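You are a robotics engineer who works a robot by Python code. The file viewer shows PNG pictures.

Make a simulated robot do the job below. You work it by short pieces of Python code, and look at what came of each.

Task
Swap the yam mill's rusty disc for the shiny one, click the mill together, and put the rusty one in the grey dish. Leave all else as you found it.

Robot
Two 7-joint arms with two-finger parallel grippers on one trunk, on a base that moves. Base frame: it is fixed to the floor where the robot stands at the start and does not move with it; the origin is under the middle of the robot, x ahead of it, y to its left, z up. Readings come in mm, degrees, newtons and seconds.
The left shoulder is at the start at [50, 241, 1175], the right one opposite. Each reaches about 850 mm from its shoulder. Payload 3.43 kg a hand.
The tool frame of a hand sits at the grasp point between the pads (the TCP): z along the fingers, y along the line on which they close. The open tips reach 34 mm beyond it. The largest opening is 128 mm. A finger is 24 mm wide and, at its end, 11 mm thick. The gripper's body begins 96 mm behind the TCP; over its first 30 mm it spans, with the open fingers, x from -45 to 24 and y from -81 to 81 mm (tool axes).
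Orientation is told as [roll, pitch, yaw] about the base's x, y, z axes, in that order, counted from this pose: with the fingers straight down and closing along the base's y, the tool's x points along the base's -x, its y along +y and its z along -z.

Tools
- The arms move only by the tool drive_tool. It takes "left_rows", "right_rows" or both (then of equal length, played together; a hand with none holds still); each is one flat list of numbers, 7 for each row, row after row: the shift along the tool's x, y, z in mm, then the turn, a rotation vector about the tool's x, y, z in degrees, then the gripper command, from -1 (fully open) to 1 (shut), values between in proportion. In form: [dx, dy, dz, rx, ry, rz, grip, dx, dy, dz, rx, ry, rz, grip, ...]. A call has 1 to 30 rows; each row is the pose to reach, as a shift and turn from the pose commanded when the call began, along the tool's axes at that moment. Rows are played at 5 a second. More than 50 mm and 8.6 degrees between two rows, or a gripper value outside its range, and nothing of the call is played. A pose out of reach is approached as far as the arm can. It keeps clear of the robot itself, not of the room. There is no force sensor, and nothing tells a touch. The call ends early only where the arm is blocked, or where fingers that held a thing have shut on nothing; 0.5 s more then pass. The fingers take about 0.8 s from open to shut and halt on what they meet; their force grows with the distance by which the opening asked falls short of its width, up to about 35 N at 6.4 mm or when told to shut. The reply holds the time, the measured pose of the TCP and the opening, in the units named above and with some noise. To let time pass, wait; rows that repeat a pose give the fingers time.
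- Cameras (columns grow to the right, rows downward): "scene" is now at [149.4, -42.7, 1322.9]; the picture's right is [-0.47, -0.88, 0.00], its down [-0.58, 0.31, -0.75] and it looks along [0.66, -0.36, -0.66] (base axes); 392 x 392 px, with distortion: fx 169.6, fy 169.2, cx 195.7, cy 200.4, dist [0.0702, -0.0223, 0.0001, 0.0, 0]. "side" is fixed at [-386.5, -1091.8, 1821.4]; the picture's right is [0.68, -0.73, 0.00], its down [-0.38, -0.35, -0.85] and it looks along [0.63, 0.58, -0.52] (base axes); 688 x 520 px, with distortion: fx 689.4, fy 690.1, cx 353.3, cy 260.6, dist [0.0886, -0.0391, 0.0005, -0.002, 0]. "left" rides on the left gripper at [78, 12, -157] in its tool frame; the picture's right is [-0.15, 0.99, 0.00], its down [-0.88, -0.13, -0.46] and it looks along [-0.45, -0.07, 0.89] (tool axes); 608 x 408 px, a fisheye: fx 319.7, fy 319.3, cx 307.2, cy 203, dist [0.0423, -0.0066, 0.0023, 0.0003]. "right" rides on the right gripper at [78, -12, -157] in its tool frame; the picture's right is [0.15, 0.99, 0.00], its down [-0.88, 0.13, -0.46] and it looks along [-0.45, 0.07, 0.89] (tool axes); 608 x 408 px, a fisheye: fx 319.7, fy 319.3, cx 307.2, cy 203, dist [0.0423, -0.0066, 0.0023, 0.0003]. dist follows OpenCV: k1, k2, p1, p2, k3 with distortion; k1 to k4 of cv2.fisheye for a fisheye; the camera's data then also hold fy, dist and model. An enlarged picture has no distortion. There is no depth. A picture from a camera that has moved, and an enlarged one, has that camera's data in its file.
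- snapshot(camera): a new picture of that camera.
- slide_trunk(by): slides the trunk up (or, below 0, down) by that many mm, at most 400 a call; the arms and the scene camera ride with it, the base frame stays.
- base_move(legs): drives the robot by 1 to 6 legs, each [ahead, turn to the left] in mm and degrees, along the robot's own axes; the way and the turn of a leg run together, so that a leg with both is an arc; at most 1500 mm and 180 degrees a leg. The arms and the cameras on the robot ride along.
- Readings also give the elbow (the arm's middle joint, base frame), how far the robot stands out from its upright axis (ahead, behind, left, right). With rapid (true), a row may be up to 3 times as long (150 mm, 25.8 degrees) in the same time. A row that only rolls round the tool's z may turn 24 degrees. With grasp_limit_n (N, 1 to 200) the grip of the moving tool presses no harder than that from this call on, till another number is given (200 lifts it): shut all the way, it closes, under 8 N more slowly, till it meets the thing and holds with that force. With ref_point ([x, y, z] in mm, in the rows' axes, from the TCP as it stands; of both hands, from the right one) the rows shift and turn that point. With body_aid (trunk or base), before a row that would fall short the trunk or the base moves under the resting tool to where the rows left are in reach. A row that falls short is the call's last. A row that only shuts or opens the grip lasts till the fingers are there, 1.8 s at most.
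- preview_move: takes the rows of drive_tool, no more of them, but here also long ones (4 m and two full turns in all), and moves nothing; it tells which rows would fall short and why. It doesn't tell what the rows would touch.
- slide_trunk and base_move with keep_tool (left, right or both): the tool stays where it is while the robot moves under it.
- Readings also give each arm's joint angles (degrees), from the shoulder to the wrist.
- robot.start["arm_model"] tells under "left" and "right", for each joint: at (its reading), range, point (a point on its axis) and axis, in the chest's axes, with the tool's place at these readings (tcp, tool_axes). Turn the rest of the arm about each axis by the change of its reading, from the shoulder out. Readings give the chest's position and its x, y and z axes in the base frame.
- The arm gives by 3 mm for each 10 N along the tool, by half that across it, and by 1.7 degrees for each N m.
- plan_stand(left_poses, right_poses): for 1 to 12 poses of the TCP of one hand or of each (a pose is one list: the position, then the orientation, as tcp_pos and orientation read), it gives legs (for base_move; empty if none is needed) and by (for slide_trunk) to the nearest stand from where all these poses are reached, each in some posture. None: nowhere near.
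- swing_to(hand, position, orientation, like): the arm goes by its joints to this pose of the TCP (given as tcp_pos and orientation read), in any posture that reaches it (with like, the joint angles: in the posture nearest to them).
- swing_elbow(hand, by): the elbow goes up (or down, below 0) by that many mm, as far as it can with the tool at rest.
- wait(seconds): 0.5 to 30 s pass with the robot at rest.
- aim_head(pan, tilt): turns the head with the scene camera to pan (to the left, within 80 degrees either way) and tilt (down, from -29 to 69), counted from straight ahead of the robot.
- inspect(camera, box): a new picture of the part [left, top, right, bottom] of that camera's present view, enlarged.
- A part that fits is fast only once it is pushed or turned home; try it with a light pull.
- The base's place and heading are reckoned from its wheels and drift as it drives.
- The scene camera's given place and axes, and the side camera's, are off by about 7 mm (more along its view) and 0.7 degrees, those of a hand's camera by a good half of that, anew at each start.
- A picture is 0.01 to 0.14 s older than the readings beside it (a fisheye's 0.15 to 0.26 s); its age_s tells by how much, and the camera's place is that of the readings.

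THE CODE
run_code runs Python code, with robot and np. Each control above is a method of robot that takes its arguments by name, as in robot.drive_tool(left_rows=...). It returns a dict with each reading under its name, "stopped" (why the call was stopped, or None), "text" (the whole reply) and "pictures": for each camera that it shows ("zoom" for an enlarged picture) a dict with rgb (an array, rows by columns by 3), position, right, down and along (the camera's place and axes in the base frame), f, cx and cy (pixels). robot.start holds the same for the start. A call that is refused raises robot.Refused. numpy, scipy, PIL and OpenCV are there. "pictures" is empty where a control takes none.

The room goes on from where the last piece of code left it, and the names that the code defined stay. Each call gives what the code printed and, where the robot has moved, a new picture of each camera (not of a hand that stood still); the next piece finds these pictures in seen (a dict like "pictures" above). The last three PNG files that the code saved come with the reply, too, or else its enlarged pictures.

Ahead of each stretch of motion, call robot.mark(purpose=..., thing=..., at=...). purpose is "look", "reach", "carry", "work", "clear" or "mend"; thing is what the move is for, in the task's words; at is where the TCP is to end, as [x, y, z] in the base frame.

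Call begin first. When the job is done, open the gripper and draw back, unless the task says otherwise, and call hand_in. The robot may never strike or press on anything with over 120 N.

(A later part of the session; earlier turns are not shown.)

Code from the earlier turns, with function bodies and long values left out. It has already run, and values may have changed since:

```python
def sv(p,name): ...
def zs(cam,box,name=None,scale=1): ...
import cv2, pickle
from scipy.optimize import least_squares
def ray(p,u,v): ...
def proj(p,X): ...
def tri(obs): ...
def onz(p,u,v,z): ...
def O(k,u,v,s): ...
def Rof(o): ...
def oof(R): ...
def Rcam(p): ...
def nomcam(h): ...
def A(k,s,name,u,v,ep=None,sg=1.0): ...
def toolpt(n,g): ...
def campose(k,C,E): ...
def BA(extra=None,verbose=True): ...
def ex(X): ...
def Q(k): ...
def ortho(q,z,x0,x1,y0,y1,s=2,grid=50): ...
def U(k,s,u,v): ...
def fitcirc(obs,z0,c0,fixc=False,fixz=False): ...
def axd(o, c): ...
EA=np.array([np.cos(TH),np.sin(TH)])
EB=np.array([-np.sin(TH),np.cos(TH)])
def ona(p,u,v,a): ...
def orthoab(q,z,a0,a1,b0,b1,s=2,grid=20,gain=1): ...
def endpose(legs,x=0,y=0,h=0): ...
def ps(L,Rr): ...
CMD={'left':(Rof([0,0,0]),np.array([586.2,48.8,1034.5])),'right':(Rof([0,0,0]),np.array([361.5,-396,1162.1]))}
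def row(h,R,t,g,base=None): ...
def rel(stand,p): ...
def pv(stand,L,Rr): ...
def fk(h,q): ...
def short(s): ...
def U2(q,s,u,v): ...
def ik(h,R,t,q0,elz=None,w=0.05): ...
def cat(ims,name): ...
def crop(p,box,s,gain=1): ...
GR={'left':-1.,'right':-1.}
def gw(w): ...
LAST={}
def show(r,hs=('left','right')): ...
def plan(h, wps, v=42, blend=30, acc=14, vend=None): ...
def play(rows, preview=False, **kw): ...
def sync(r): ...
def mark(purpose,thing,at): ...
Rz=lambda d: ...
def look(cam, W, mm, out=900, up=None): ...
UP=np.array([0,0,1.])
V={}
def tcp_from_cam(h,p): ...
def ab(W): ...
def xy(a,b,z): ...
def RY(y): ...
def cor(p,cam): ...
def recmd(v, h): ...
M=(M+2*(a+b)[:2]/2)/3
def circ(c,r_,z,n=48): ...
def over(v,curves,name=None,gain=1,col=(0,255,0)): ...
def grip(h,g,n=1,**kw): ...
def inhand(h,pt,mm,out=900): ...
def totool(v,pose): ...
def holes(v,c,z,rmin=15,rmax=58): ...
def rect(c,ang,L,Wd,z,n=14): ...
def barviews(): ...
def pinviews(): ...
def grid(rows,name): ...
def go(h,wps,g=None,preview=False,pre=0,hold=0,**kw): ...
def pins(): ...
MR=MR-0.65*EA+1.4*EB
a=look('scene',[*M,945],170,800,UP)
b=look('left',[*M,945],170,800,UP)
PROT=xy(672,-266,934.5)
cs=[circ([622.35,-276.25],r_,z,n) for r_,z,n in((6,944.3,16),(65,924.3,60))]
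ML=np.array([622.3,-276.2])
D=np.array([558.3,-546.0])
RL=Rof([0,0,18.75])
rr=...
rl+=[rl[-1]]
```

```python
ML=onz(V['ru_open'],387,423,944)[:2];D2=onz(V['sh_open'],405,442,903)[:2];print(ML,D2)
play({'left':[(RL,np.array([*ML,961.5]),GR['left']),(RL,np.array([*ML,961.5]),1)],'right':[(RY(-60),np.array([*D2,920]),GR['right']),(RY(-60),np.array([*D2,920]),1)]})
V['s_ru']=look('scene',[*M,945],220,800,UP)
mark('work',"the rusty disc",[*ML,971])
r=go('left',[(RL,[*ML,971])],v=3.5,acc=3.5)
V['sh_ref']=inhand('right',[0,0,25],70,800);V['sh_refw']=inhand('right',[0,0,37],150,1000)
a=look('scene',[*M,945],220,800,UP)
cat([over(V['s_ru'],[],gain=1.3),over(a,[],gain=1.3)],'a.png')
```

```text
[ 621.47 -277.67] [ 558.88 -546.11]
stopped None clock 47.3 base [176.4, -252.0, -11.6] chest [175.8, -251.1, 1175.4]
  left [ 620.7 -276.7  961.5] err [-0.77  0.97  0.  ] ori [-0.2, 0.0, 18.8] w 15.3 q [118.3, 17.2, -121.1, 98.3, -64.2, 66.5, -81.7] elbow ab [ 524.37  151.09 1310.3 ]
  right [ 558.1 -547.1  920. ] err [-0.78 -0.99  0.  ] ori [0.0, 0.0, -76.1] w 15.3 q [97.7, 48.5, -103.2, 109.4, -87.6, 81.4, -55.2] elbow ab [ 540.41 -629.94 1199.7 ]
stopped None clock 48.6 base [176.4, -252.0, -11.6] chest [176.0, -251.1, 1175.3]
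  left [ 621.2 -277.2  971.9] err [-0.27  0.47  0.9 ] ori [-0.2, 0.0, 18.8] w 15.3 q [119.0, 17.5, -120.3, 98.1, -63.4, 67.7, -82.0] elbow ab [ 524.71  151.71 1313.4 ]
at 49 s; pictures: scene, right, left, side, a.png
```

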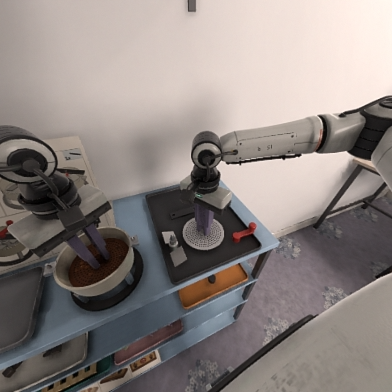

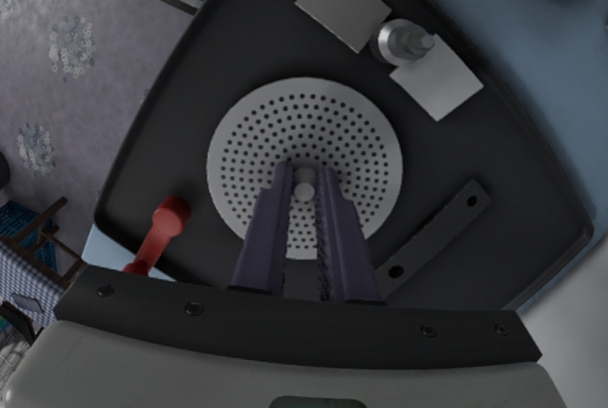

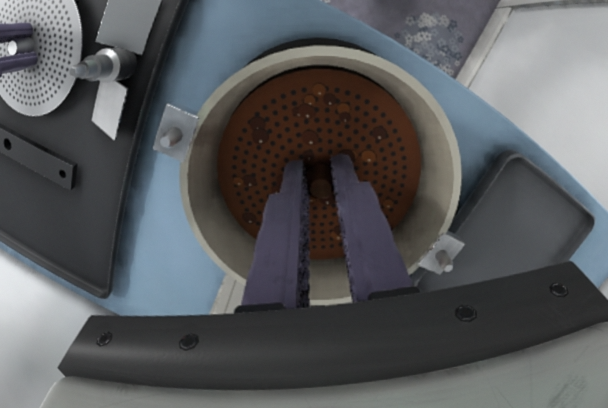

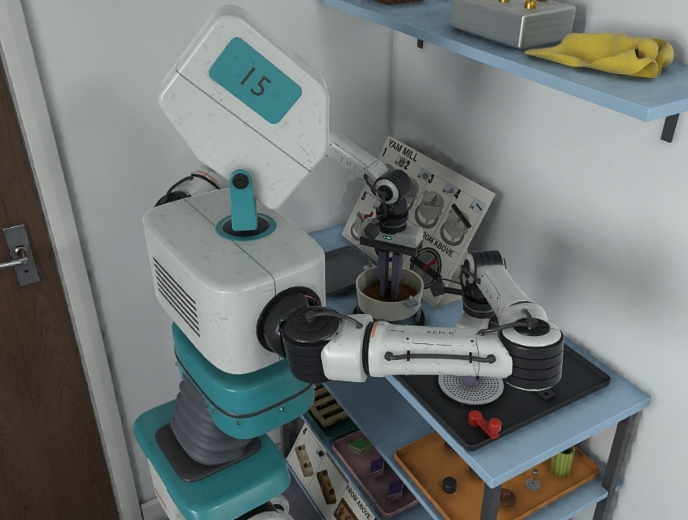

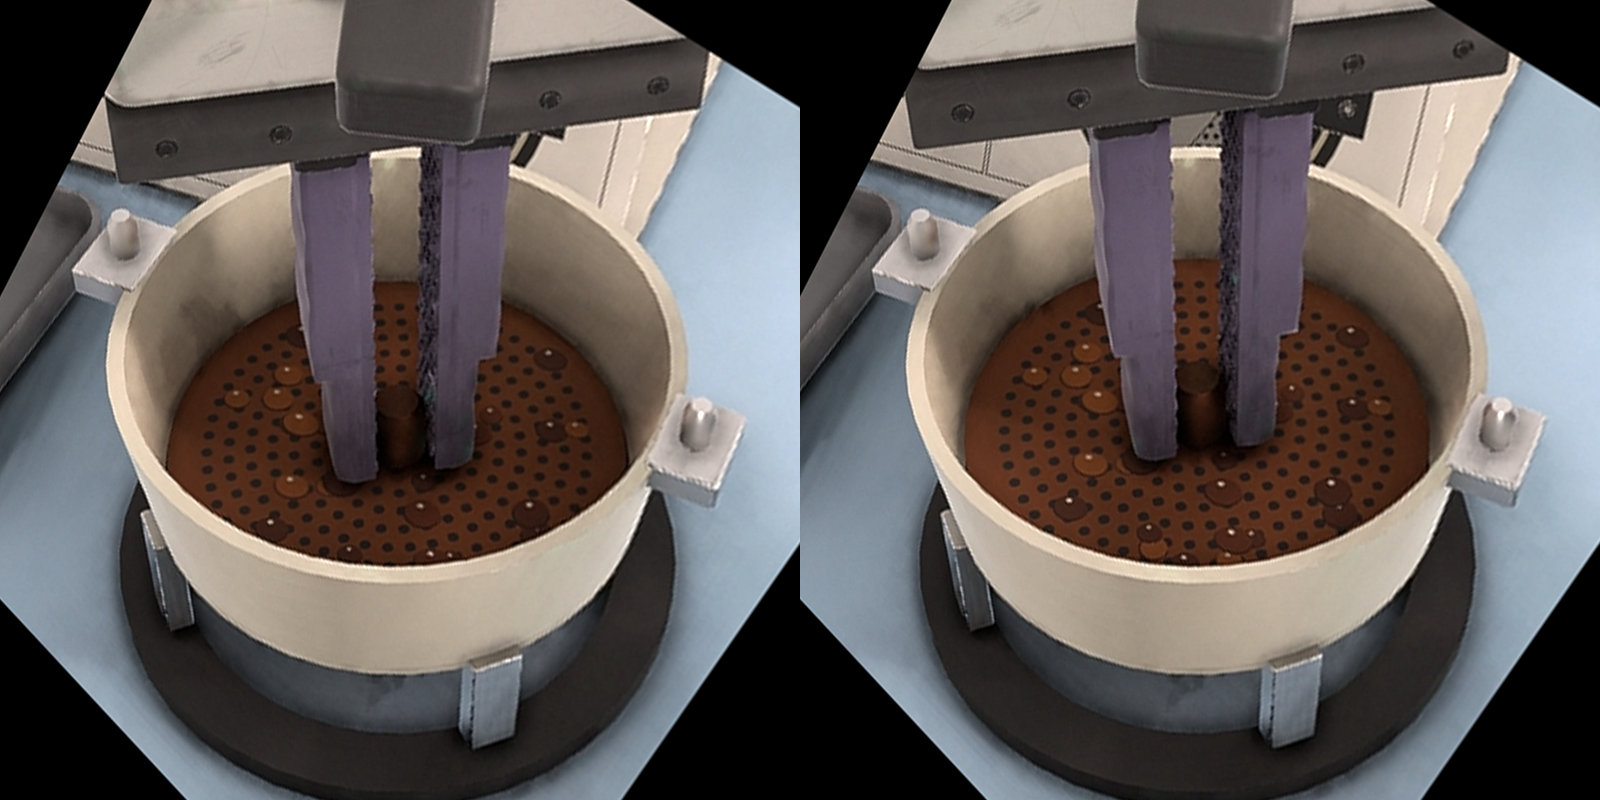

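```python
PD=xy(673,138,1062)
mark('carry',"the rusty disc",PD)
r=go('left',[(RL,[*ML,1062]),(RL,PD)],blend=26,acc=10,hold=1)
V['s8']=look('scene',[*M,935],190,900,UP);V['l8']=look('left',[*M,935],190,900,UP)
cs=[circ([622.3,-276.5],r_,z,n) for r_,z,n in((65.8,921,60),)]+pins()
cat([over(V['s8'],cs,gain=1.3),over(V['l8'],cs,gain=1.3)],'a.png')
```

```text
stopped None clock 51.5 base [176.4, -252.0, -11.6] chest [175.7, -251.3, 1176.5]
  left [ 690.1  -58.  1061.7] err [ 1.32  0.64 -0.3 ] ori [-0.2, 0.1, 18.8] w 15.3 q [130.9, 49.2, -124.1, 96.7, -64.8, 86.4, -111.0] elbow ab [ 416.84  289.28 1308.9 ]
at 51 s; pictures: scene, left, side, a.png
```

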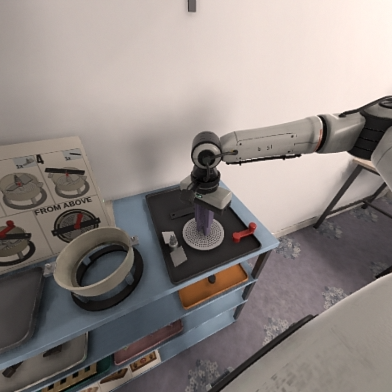

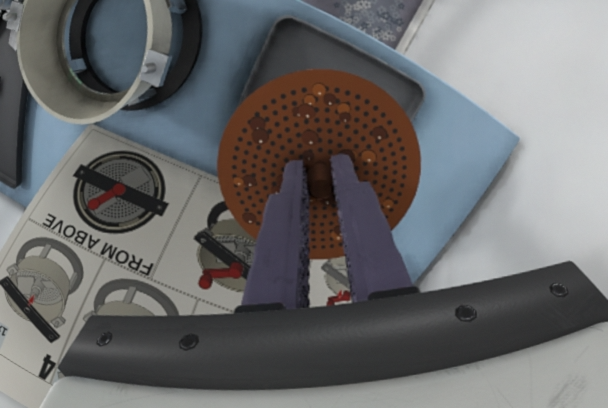

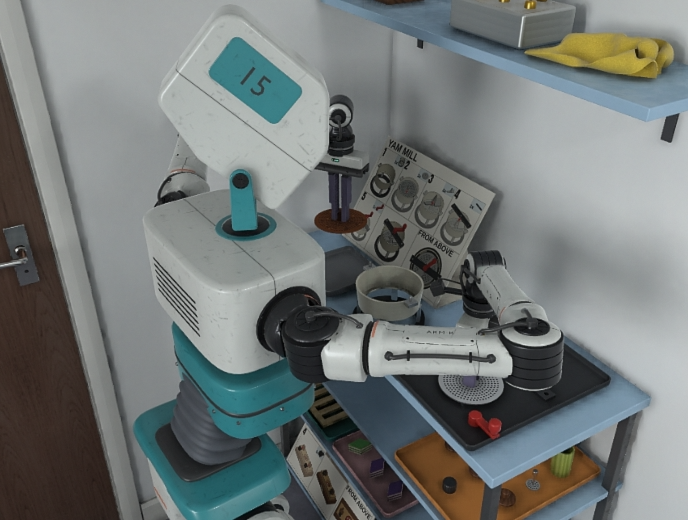

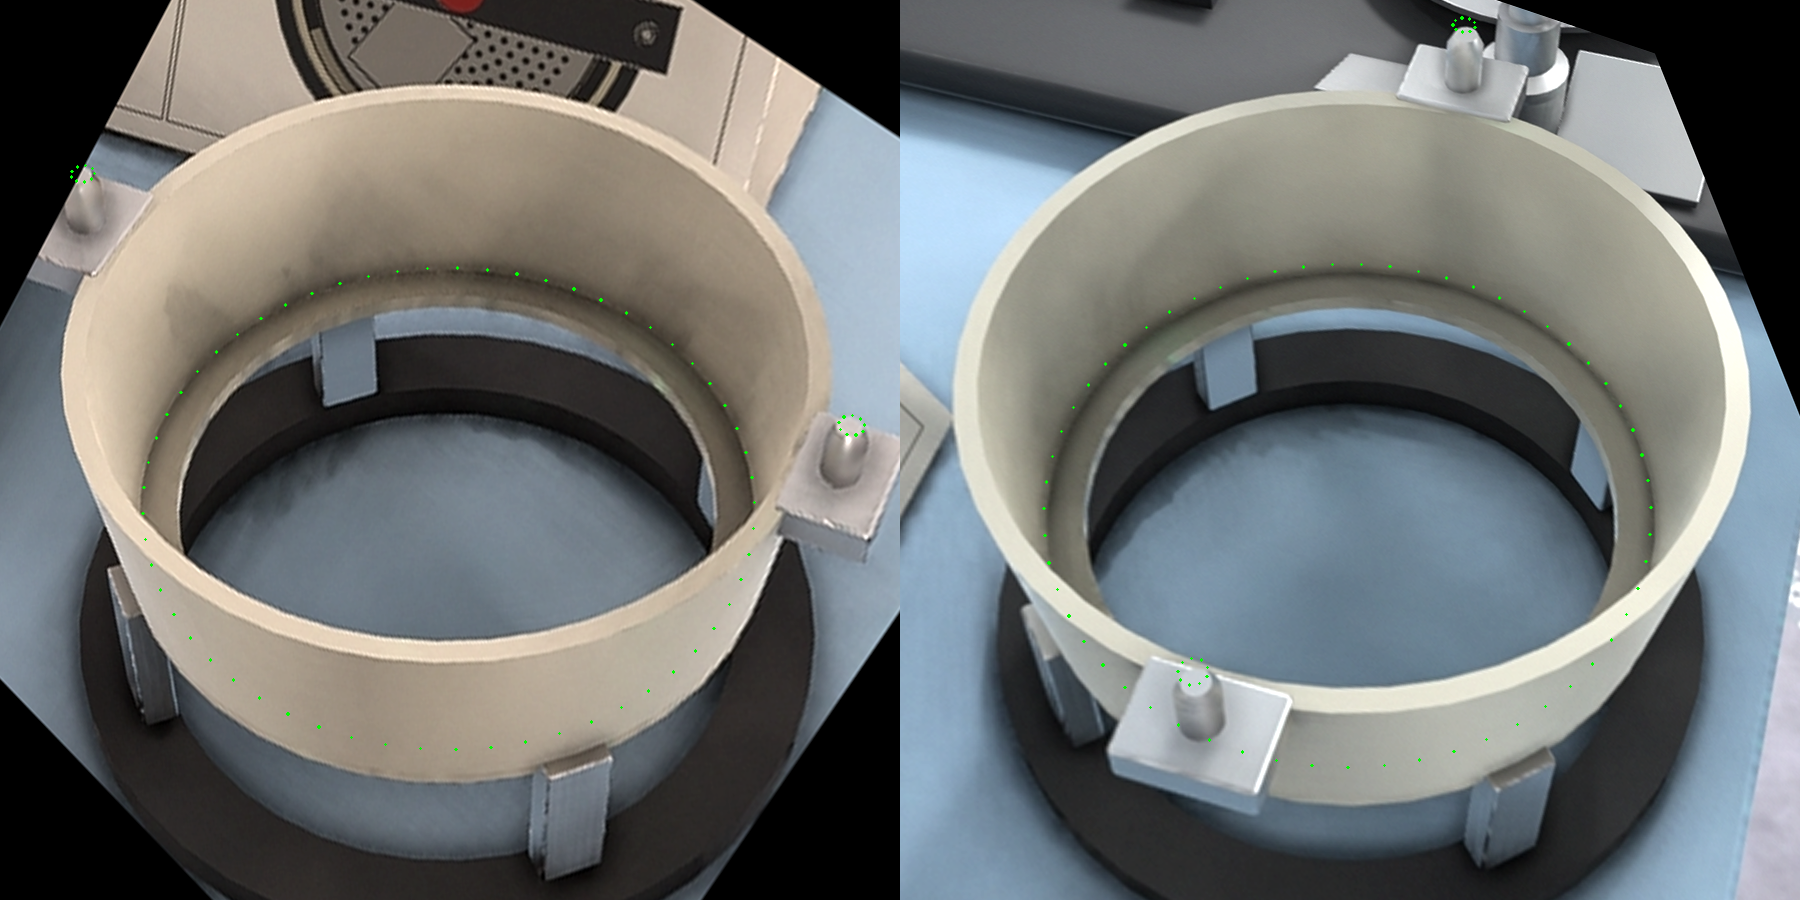

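```python
MS=np.array([621.2,-275.4])
mark('carry',"the shiny disc",[*MS,961])
r=go('right',[(RY(-60),[*D2,1058]),(RY(-60),[*MS,1062]),(RY(-60),[*MS,975])],blend=[60,28],acc=10,vend=6,hold=1)
V['sh_in']=inhand('right',[0,0,30],190,1100)
def fitrim(v,c,z=969.3,r0=76,ang=None):
    # outer edge of the bowl's rim along radial lines
    g=cv2.GaussianBlur(v['rgb'].astype(np.float32),(0,0),1.2);rs=np.arange(r0-3,r0+3,.1);pts=[]
    for t in np.radians(np.arange(0,360,3)):
        W=np.c_[c[0]+rs*np.cos(t),c[1]+rs*np.sin(t),np.full(len(rs),z)];uv=proj(v,W).astype(np.float32)
        pr_=cv2.remap(g,uv[None,:,0],uv[None,:,1],cv2.INTER_LINEAR)[0][:,0];d=-np.gradient(pr_);i=d.argmax()
        if d[i]>2.5: pts.append(W[i,:2])
    pts=np.array(pts);s=least_squares(lambda x:np.linalg.norm(pts-x[:2],axis=1)-x[2],[*c,r0],loss='cauchy',f_scale=.2);return s.x,len(pts),int((np.abs(s.fun)<.3).sum())
print('rim',fitrim(V['sh_in'],MS),'ref rim (rotor grasp)',fitrim(V['rot_ref'],MS))
V['sh_inw']=inhand('right',[0,0,37],150,1000);print('disc',holes(V['sh_inw'],MS,938),holes(V['sh_refw'],D2,883))
over(V['sh_in'],[circ(MS,76,969.3,90),circ(MS,65,938,60)],'a.png',1.3)
V['s9']=look('scene',[*M,935],190,900,UP);V['l9']=look('left',[*M,935],190,900,UP)
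cat([over(V['s9'],[],gain=1.2),over(V['l9'],[],gain=1.2)],'b.png')
```

```text
stopped None clock 55.5 base [176.4, -252.0, -11.6] chest [175.9, -251.4, 1176.8]
  right [ 620.8 -275.9  973.7] err [-0.4 -0.5 -1.3] ori [0.1, 0.0, -76.1] w 15.3 q [101.3, 0.1, -98.0, 78.6, -77.5, 84.5, -38.2] elbow ab [ 606.7  -384.29 1234.6 ]
rim (array([ 619.87, -277.08,   76.93]), 64, 53) ref rim (rotor grasp) (array([ 620.4 , -274.97,   76.36]), 76, 64)
disc (array([ 621.18, -275.27,   54.21]), 45) (array([ 558.86, -545.98,   54.22]), 44)
at 55 s; pictures: scene, right, side, a.png, b.png
```

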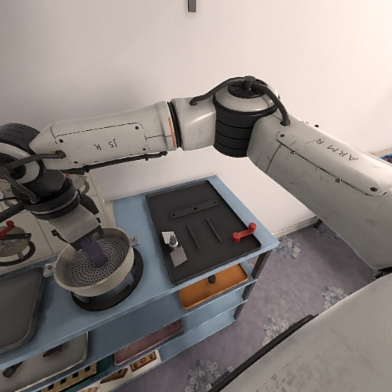

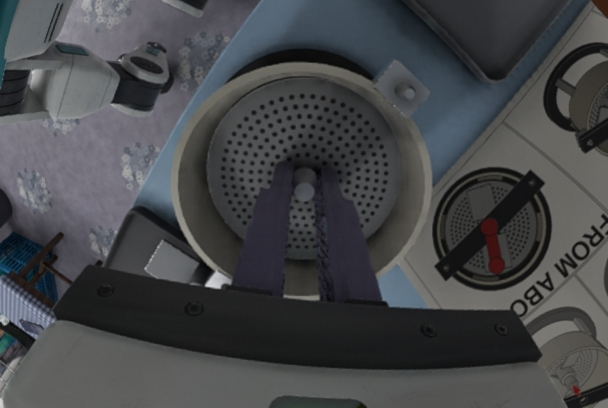

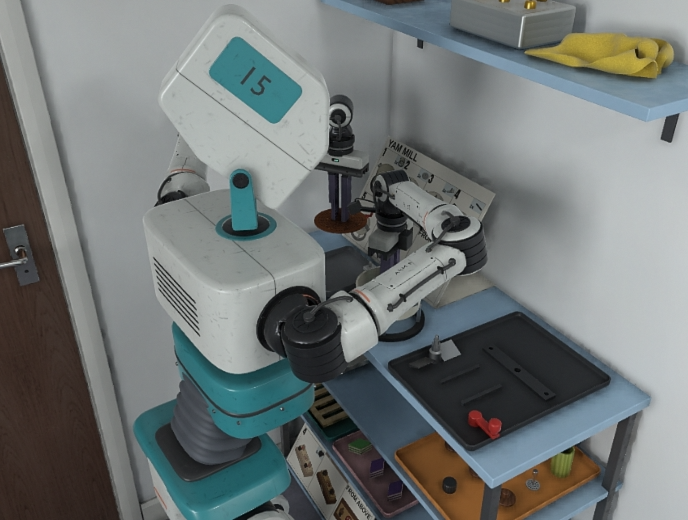

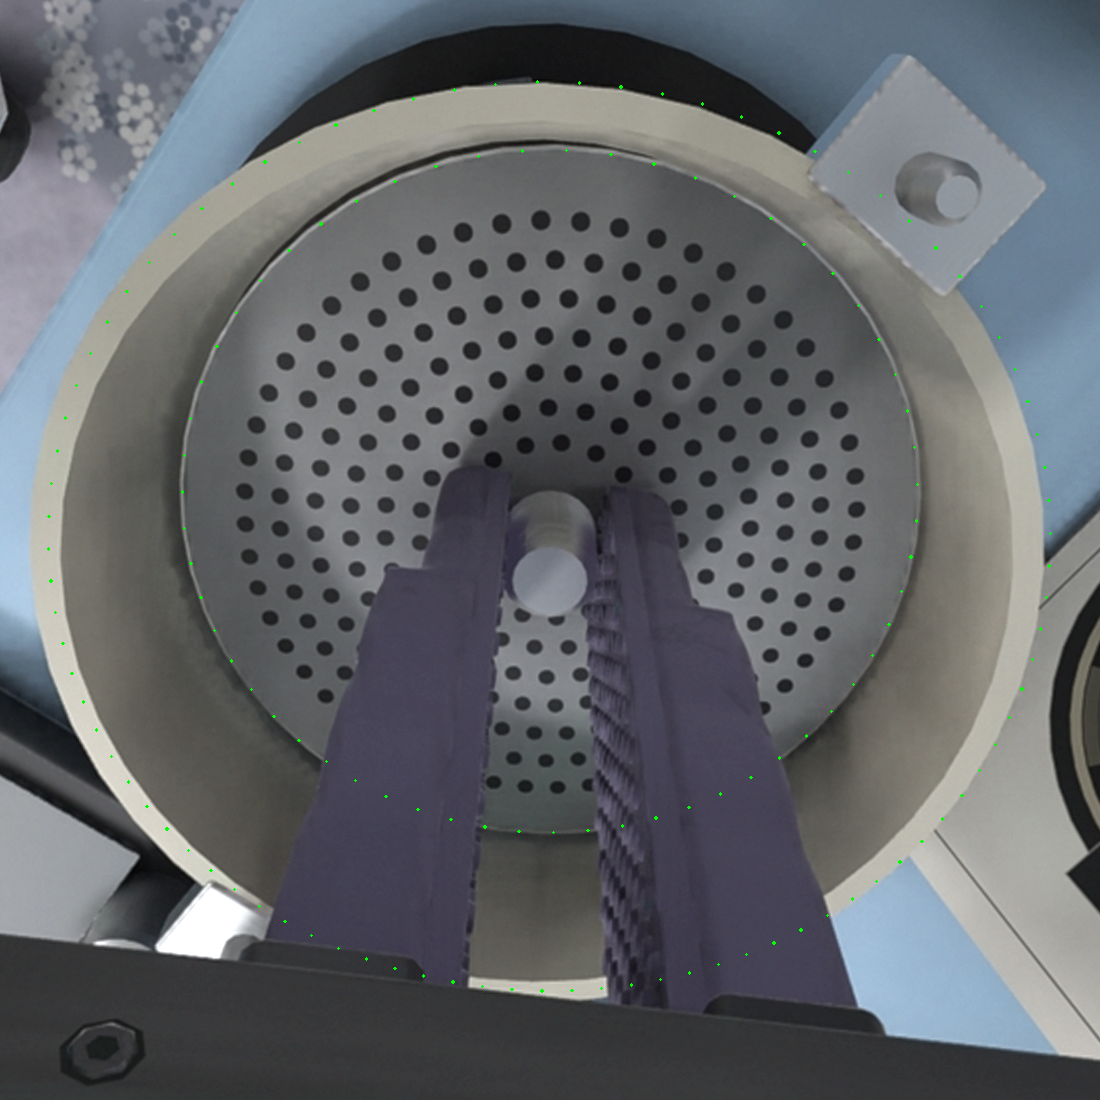

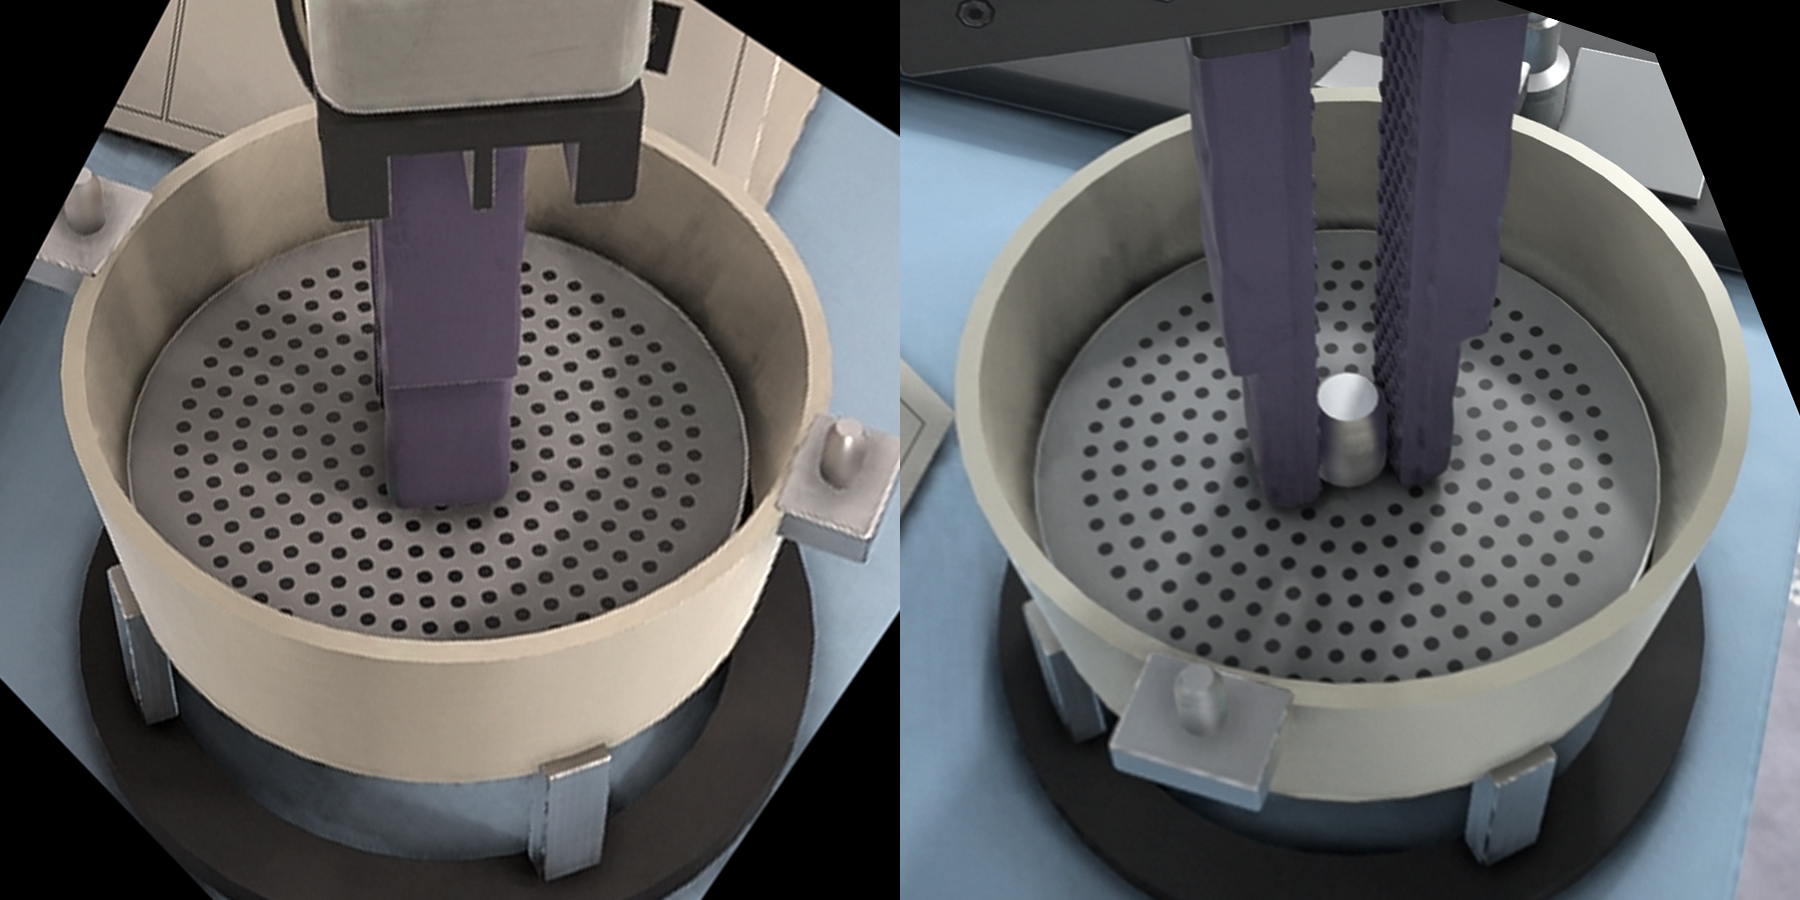

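```python
MS=MS+[-1.3,-1.1]
mark('carry',"the shiny disc",[*MS,960])
r=go('right',[(RY(-60),[*MS,970]),(RY(-60),[*MS,957.5])],v=4,acc=4,vend=2.5,blend=3,hold=1)
def rim3(v,c,r0=76.2):
    z=969.3
    for i in range(3):
        x,n,m=fitrim(v,c,z);c=x[:2];z=z+(v['position'][2]-z)*(1-r0/x[2])
    return np.array([*c,z]),m
V['sh_in2']=inhand('right',[0,0,25],210,1100)
print('rim',rim3(V['sh_in2'],MS),rim3(V['sh_in'],MS),rim3(V['rot_ref'],MS),rim3(V['rot_open'],MS),rim3(V['crank_refw'],MS),rim3(V['bar_ref'],MS))
print('disc',holes(inhand('right',[0,0,37],150,1000),MS,957.5-37))
V['s10']=look('scene',[*M,935],160,900,UP)
cs=[circ([622.35,-276.25],r_,z,n) for r_,z,n in((6,944.3,16),(65,924.3,60))]
cat([over(V['s7'],cs,gain=1.3),over(V['s10'],cs,gain=1.3)],'a.png')
```

```text
stopped None clock 57.0 base [176.4, -252.0, -11.6] chest [175.6, -251.3, 1176.9]
  right [ 621.1 -276.6  960.5] err [ 1.2 -0.1  3. ] ori [0.1, 0.0, -76.1] w 15.3 q [100.0, 0.4, -98.9, 79.3, -78.5, 83.3, -37.8] elbow ab [ 607.26 -382.99 1225.9 ]
rim (array([ 620.38, -276.23,  967.3 ]), 58) (array([ 619.44, -276.37,  971.22]), 69) (array([ 620.42, -274.8 ,  969.68]), 66) (array([ 620.71, -274.78,  968.09]), 61) (array([ 621.17, -276.39,  971.18]), 62) (array([ 620.79, -275.21,  970.  ]), 65)
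disc (array([ 619.87, -276.38,   54.21]), 45)
at 57 s; pictures: scene, right, side, a.png
```

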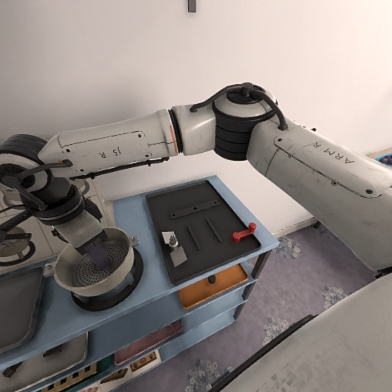

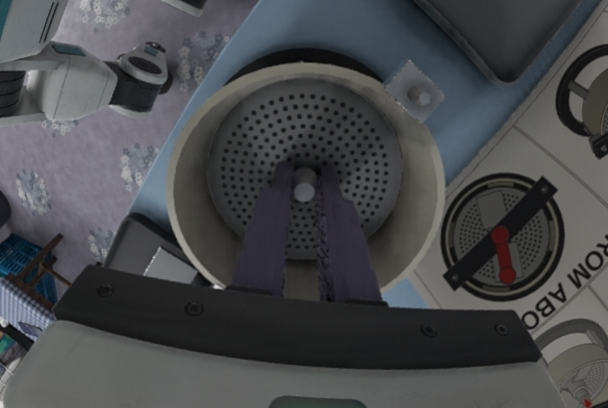

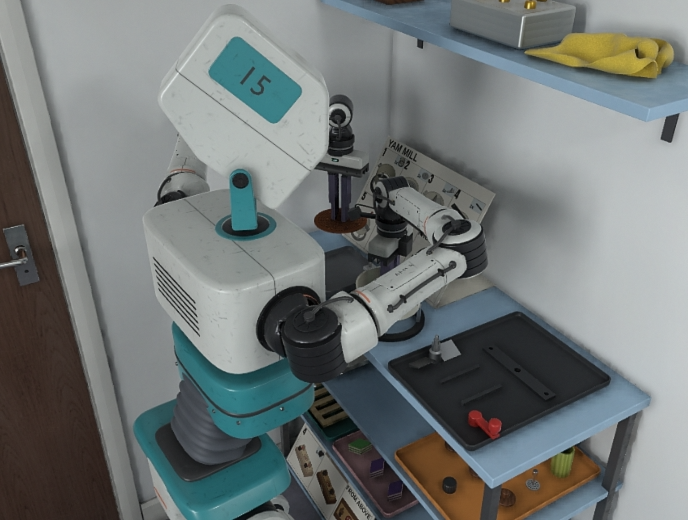

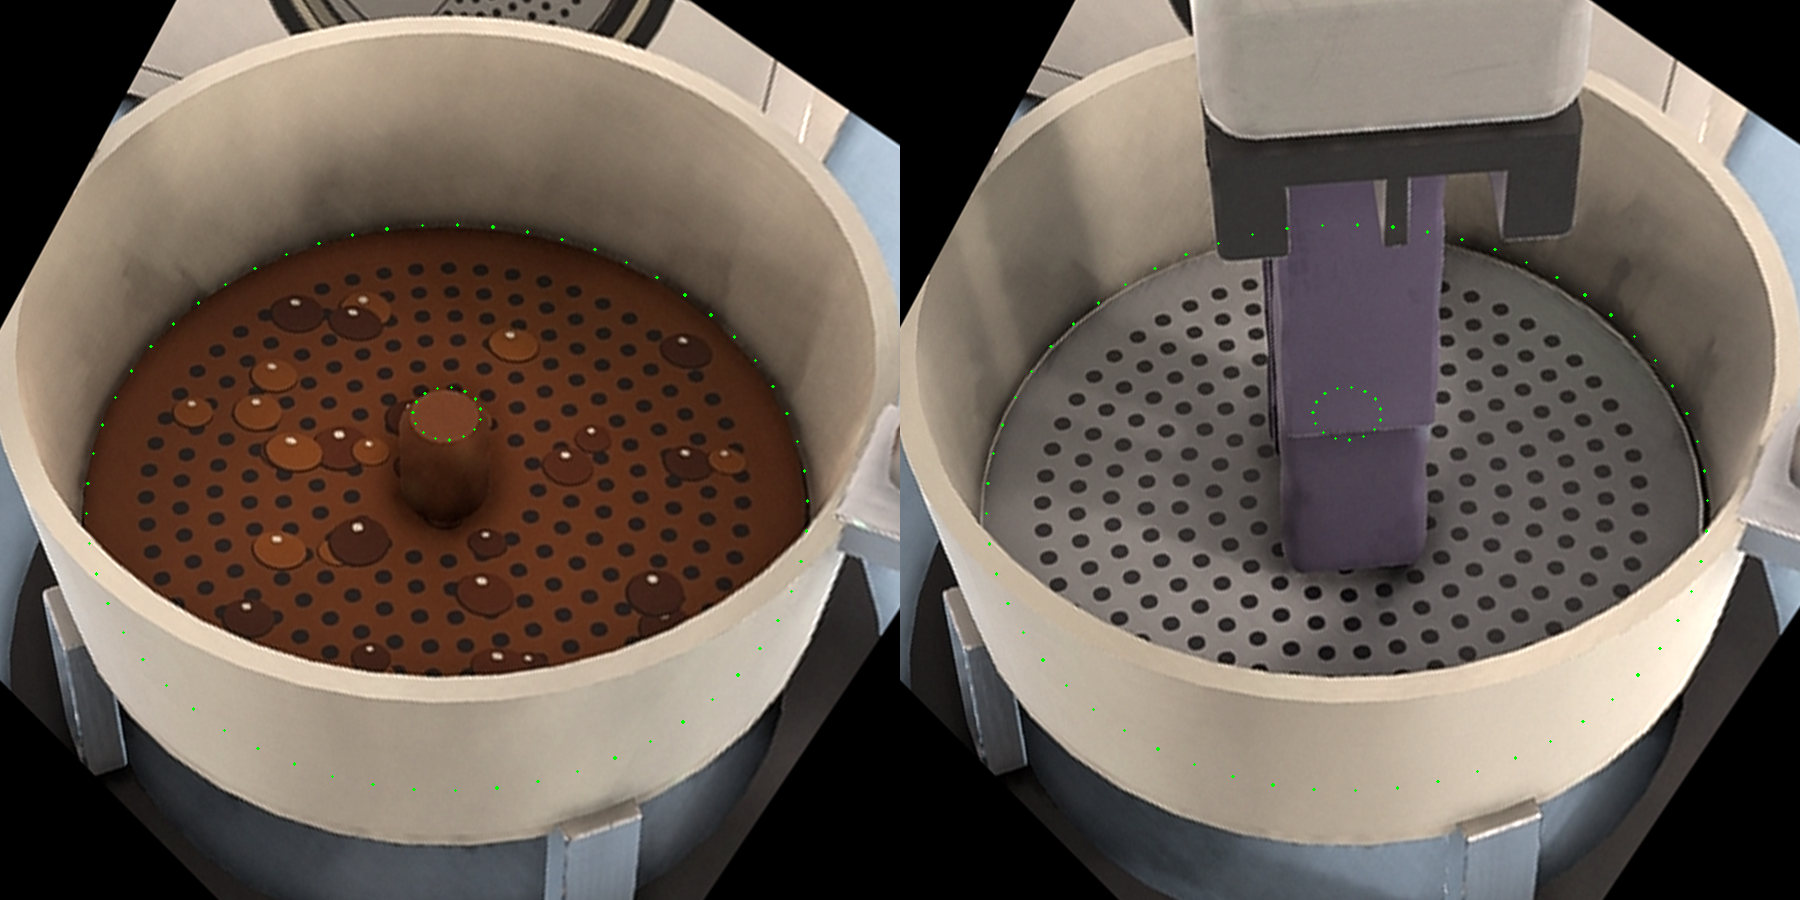

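```python
def shift(a,b,box):
    A_,B_=[cv2.cvtColor(v['rgb'],cv2.COLOR_RGB2GRAY).astype(np.float32) for v in(a,b)]
    x0,y0,x1,y1=box;m=14;res=cv2.matchTemplate(B_[y0-m:y1+m,x0-m:x1+m],A_[y0:y1,x0:x1],cv2.TM_CCOEFF_NORMED)
    res=cv2.resize(res,None,fx=9,fy=9,interpolation=cv2.INTER_CUBIC);j,i=np.unravel_index(res.argmax(),res.shape)
    return np.array([(i-4)/9-m,(j-4)/9-m]),round(float(res.max()),2)
for n,box in{'disc':(235,470,290,530),'disc2':(500,415,575,490),'rotor':(520,500,575,570),'leg':(440,645,510,720),'bar':(185,615,240,660),'pin':(243,588,272,612)}.items(): print(n,shift(V['l_cr'],V['l_br'],box))
```

```text
disc (array([-0.33,  0.22]), 0.89)
disc2 (array([-0.56,  0.44]), 1.0)
rotor (array([-0.89,  0.  ]), 0.99)
leg (array([0.22, 0.22]), 1.0)
bar (array([0.33, 0.33]), 0.97)
pin (array([ 0.33, -0.11]), 1.0)
at 57 s; pictures: none, as the robot has not moved
```

```python
mark('clear',"the shiny disc",[*MS,1040])
play({'right':[(RY(-60),np.array([*MS,960]),gw(34))]*2})
print(LAST['right_width'])
assert LAST['right_width']>24
PROT2=PROT+[0,0,0.8]
mark('reach',"the yam mill's rotor",PROT2)
r=go('right',[(RY(-60),[*MS,1055]),(RY(-60),[*PROT[:2],1045]),(RY(-60),PROT2)],blend=[45,50],vend=6,hold=1)
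V['rot_t3z']=inhand('right',[0,0,25],70,800)
cs=[circ(PROT2[:2],r_,PROT2[2]+z-986,24) for r_,z in((6,978.5),(9,969.5),(13,950))]
cat([over(V['rot_t1z'],[],gain=1.3),over(V['rot_t3z'],cs,gain=1.3)],'a.png')
V['s11']=look('scene',[*M,935],160,900,UP);V['l11']=look('left',[*M,935],160,900,UP)
cs=[circ([622.35,-276.25],r_,z,n) for r_,z,n in((6,944.3,16),(65,924.3,60))]
cat([over(V['s11'],cs,gain=1.1),over(V['l11'],cs,gain=1.1)],'b.png')
```

```text
stopped None clock 57.7 base [176.4, -252.0, -11.6] chest [175.7, -251.3, 1176.8]
  right [ 621.1 -276.6  960.2] err [ 1.2 -0.1  0.2] ori [0.1, 0.0, -76.1] w 34.2 q [100.0, 0.3, -98.9, 79.2, -78.5, 83.3, -37.8] elbow ab [ 607.26 -382.99 1225.9 ]
34.2
stopped None clock 61.0 base [176.4, -252.0, -11.6] chest [175.8, -251.3, 1176.9]
  right [ 574.8 -446.1  934.6] err [-0.31  0.22 -0.7 ] ori [0.1, 0.0, -76.1] w 34.2 q [98.9, 32.1, -101.7, 105.7, -84.7, 81.3, -42.8] elbow ab [ 588.82 -551.42 1215.8 ]
at 61 s; pictures: scene, right, side, a.png, b.png
```

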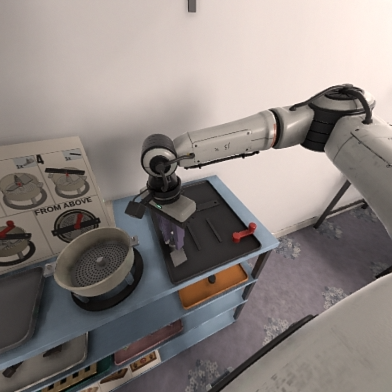

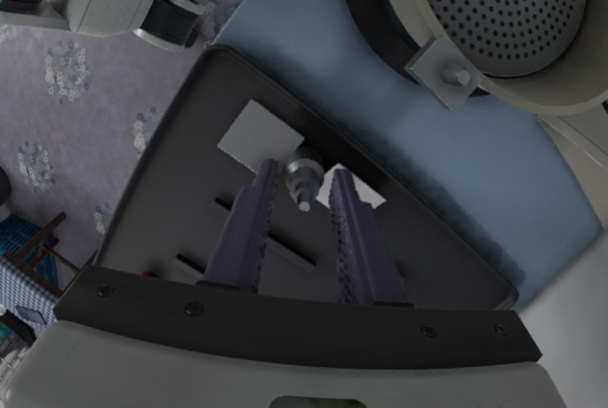

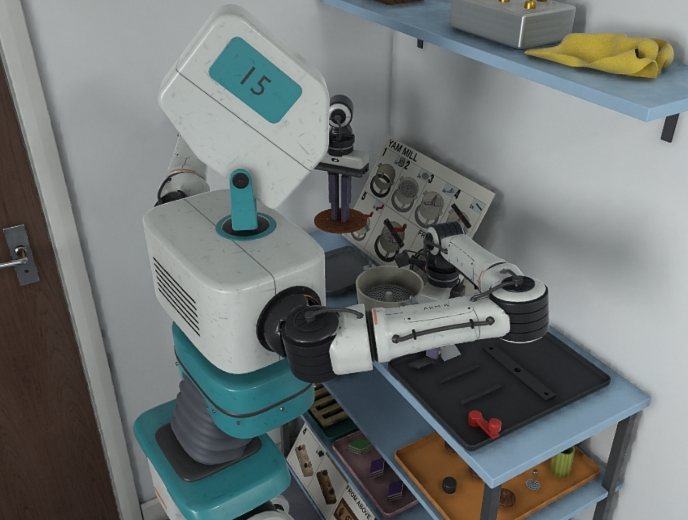

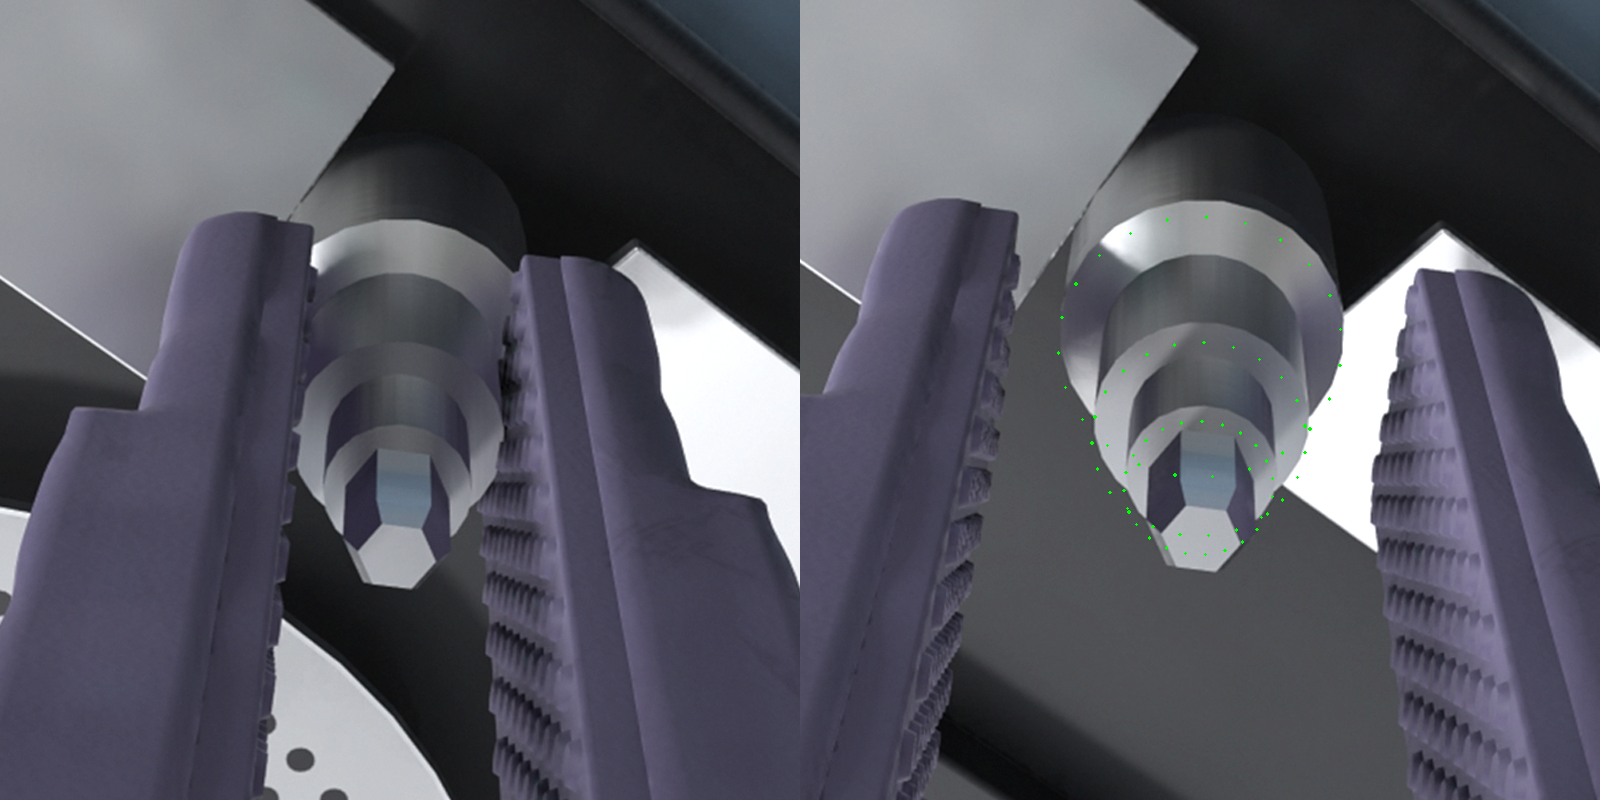

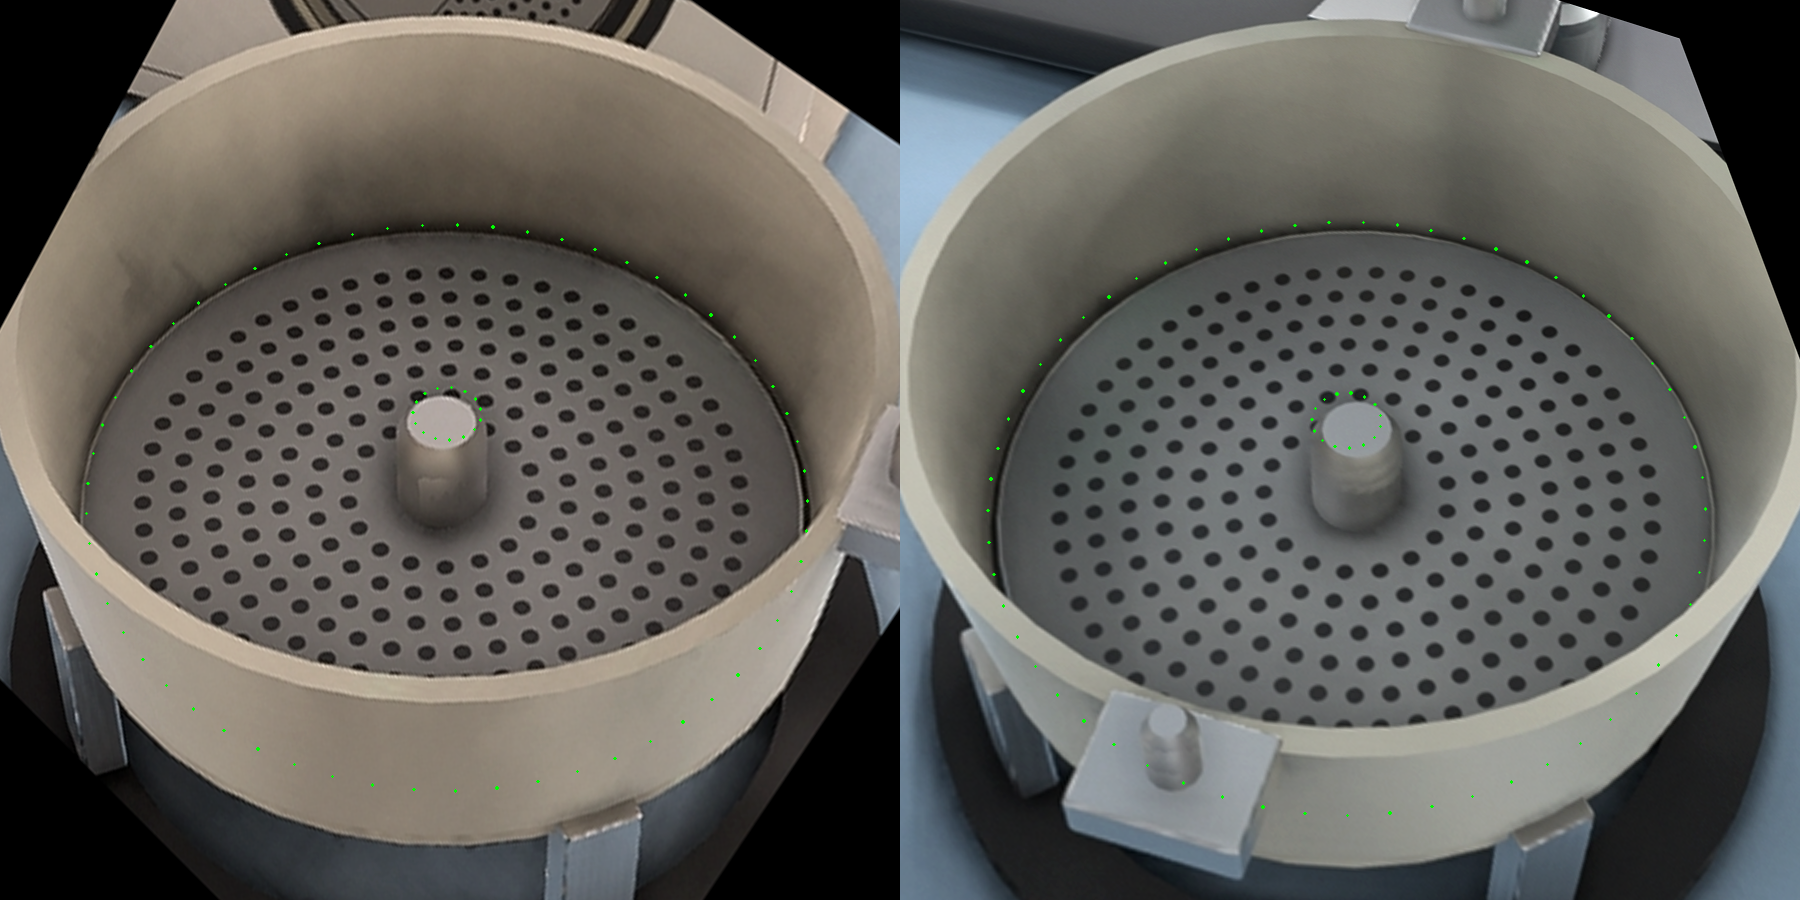

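```python
grip('right',1)
MR2=np.array([619.6,-275.6])
mark('carry',"the yam mill's rotor",[*MR2,986])
r=go('right',[(RY(-60),[*PROT[:2],1075]),(RY(-90),[*MR2,1080]),(RY(-90),[*MR2,1012])],blend=[45,24],acc=10,vend=6,hold=1)
V['rot_h']=inhand('right',[0,0,25],70,800)
V['rot_hw']=look('right',[*MR2,924],150,1000)
def holes3(v,c,z,r0=54.22):
    for i in range(3):
        x,n=holes(v,c,z);c=x[:2];z=z+(v['position'][2]-z)*(1-r0/x[2])
    return np.array([*c,z]),n
print('disc',holes3(V['rot_hw'],MR2,924))
def rotc(off):
    R,t=CMD['right'];c=t+R@np.array(off,float);return [circ(c[:2],r_,c[2]+z-986,24) for r_,z in((3,990),(6,978.5),(9,969.5),(13,950),(13,924.5))],c
cs,c=rotc([1.6,0.1,0]);print('rotor',c)
cat([over(V['rot_h'],cs,gain=1.3),over(V['rot_hw'],[],gain=1.3)],'a.png')
V['s12']=look('scene',[*M,945],80,800,UP);V['l12']=look('left',[*M,945],80,800,UP)
cat([over(V['s12'],[],gain=1.3),over(V['l12'],[],gain=1.3)],'b.png')
```

```text
stopped None clock 61.8 base [176.4, -252.0, -11.6] chest [175.5, -251.2, 1177.0]
  right [ 574.9 -446.3  936.3] err [-0.21  0.02  1.  ] ori [0.1, -0.1, -76.1] w 17.2 q [99.0, 32.0, -101.5, 105.6, -84.6, 81.5, -42.8] elbow ab [ 588.45 -554.44 1216.6 ]
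stopped None clock 65.1 base [176.4, -252.0, -11.6] chest [174.6, -250.9, 1175.2]
  right [ 619.6 -275.6 1010.4] err [ 0.   0.  -1.6] ori [-0.1, 0.2, -106.0] w 17.0 q [107.6, 0.0, -99.2, 77.7, -70.7, 85.0, -9.9] elbow ab [ 597.75 -381.06 1265.1 ]
disc (array([ 619.27, -277.41,  924.26]), 31)
rotor [ 620.14 -274.09 1012.  ]
at 65 s; pictures: scene, right, side, a.png, b.png
```

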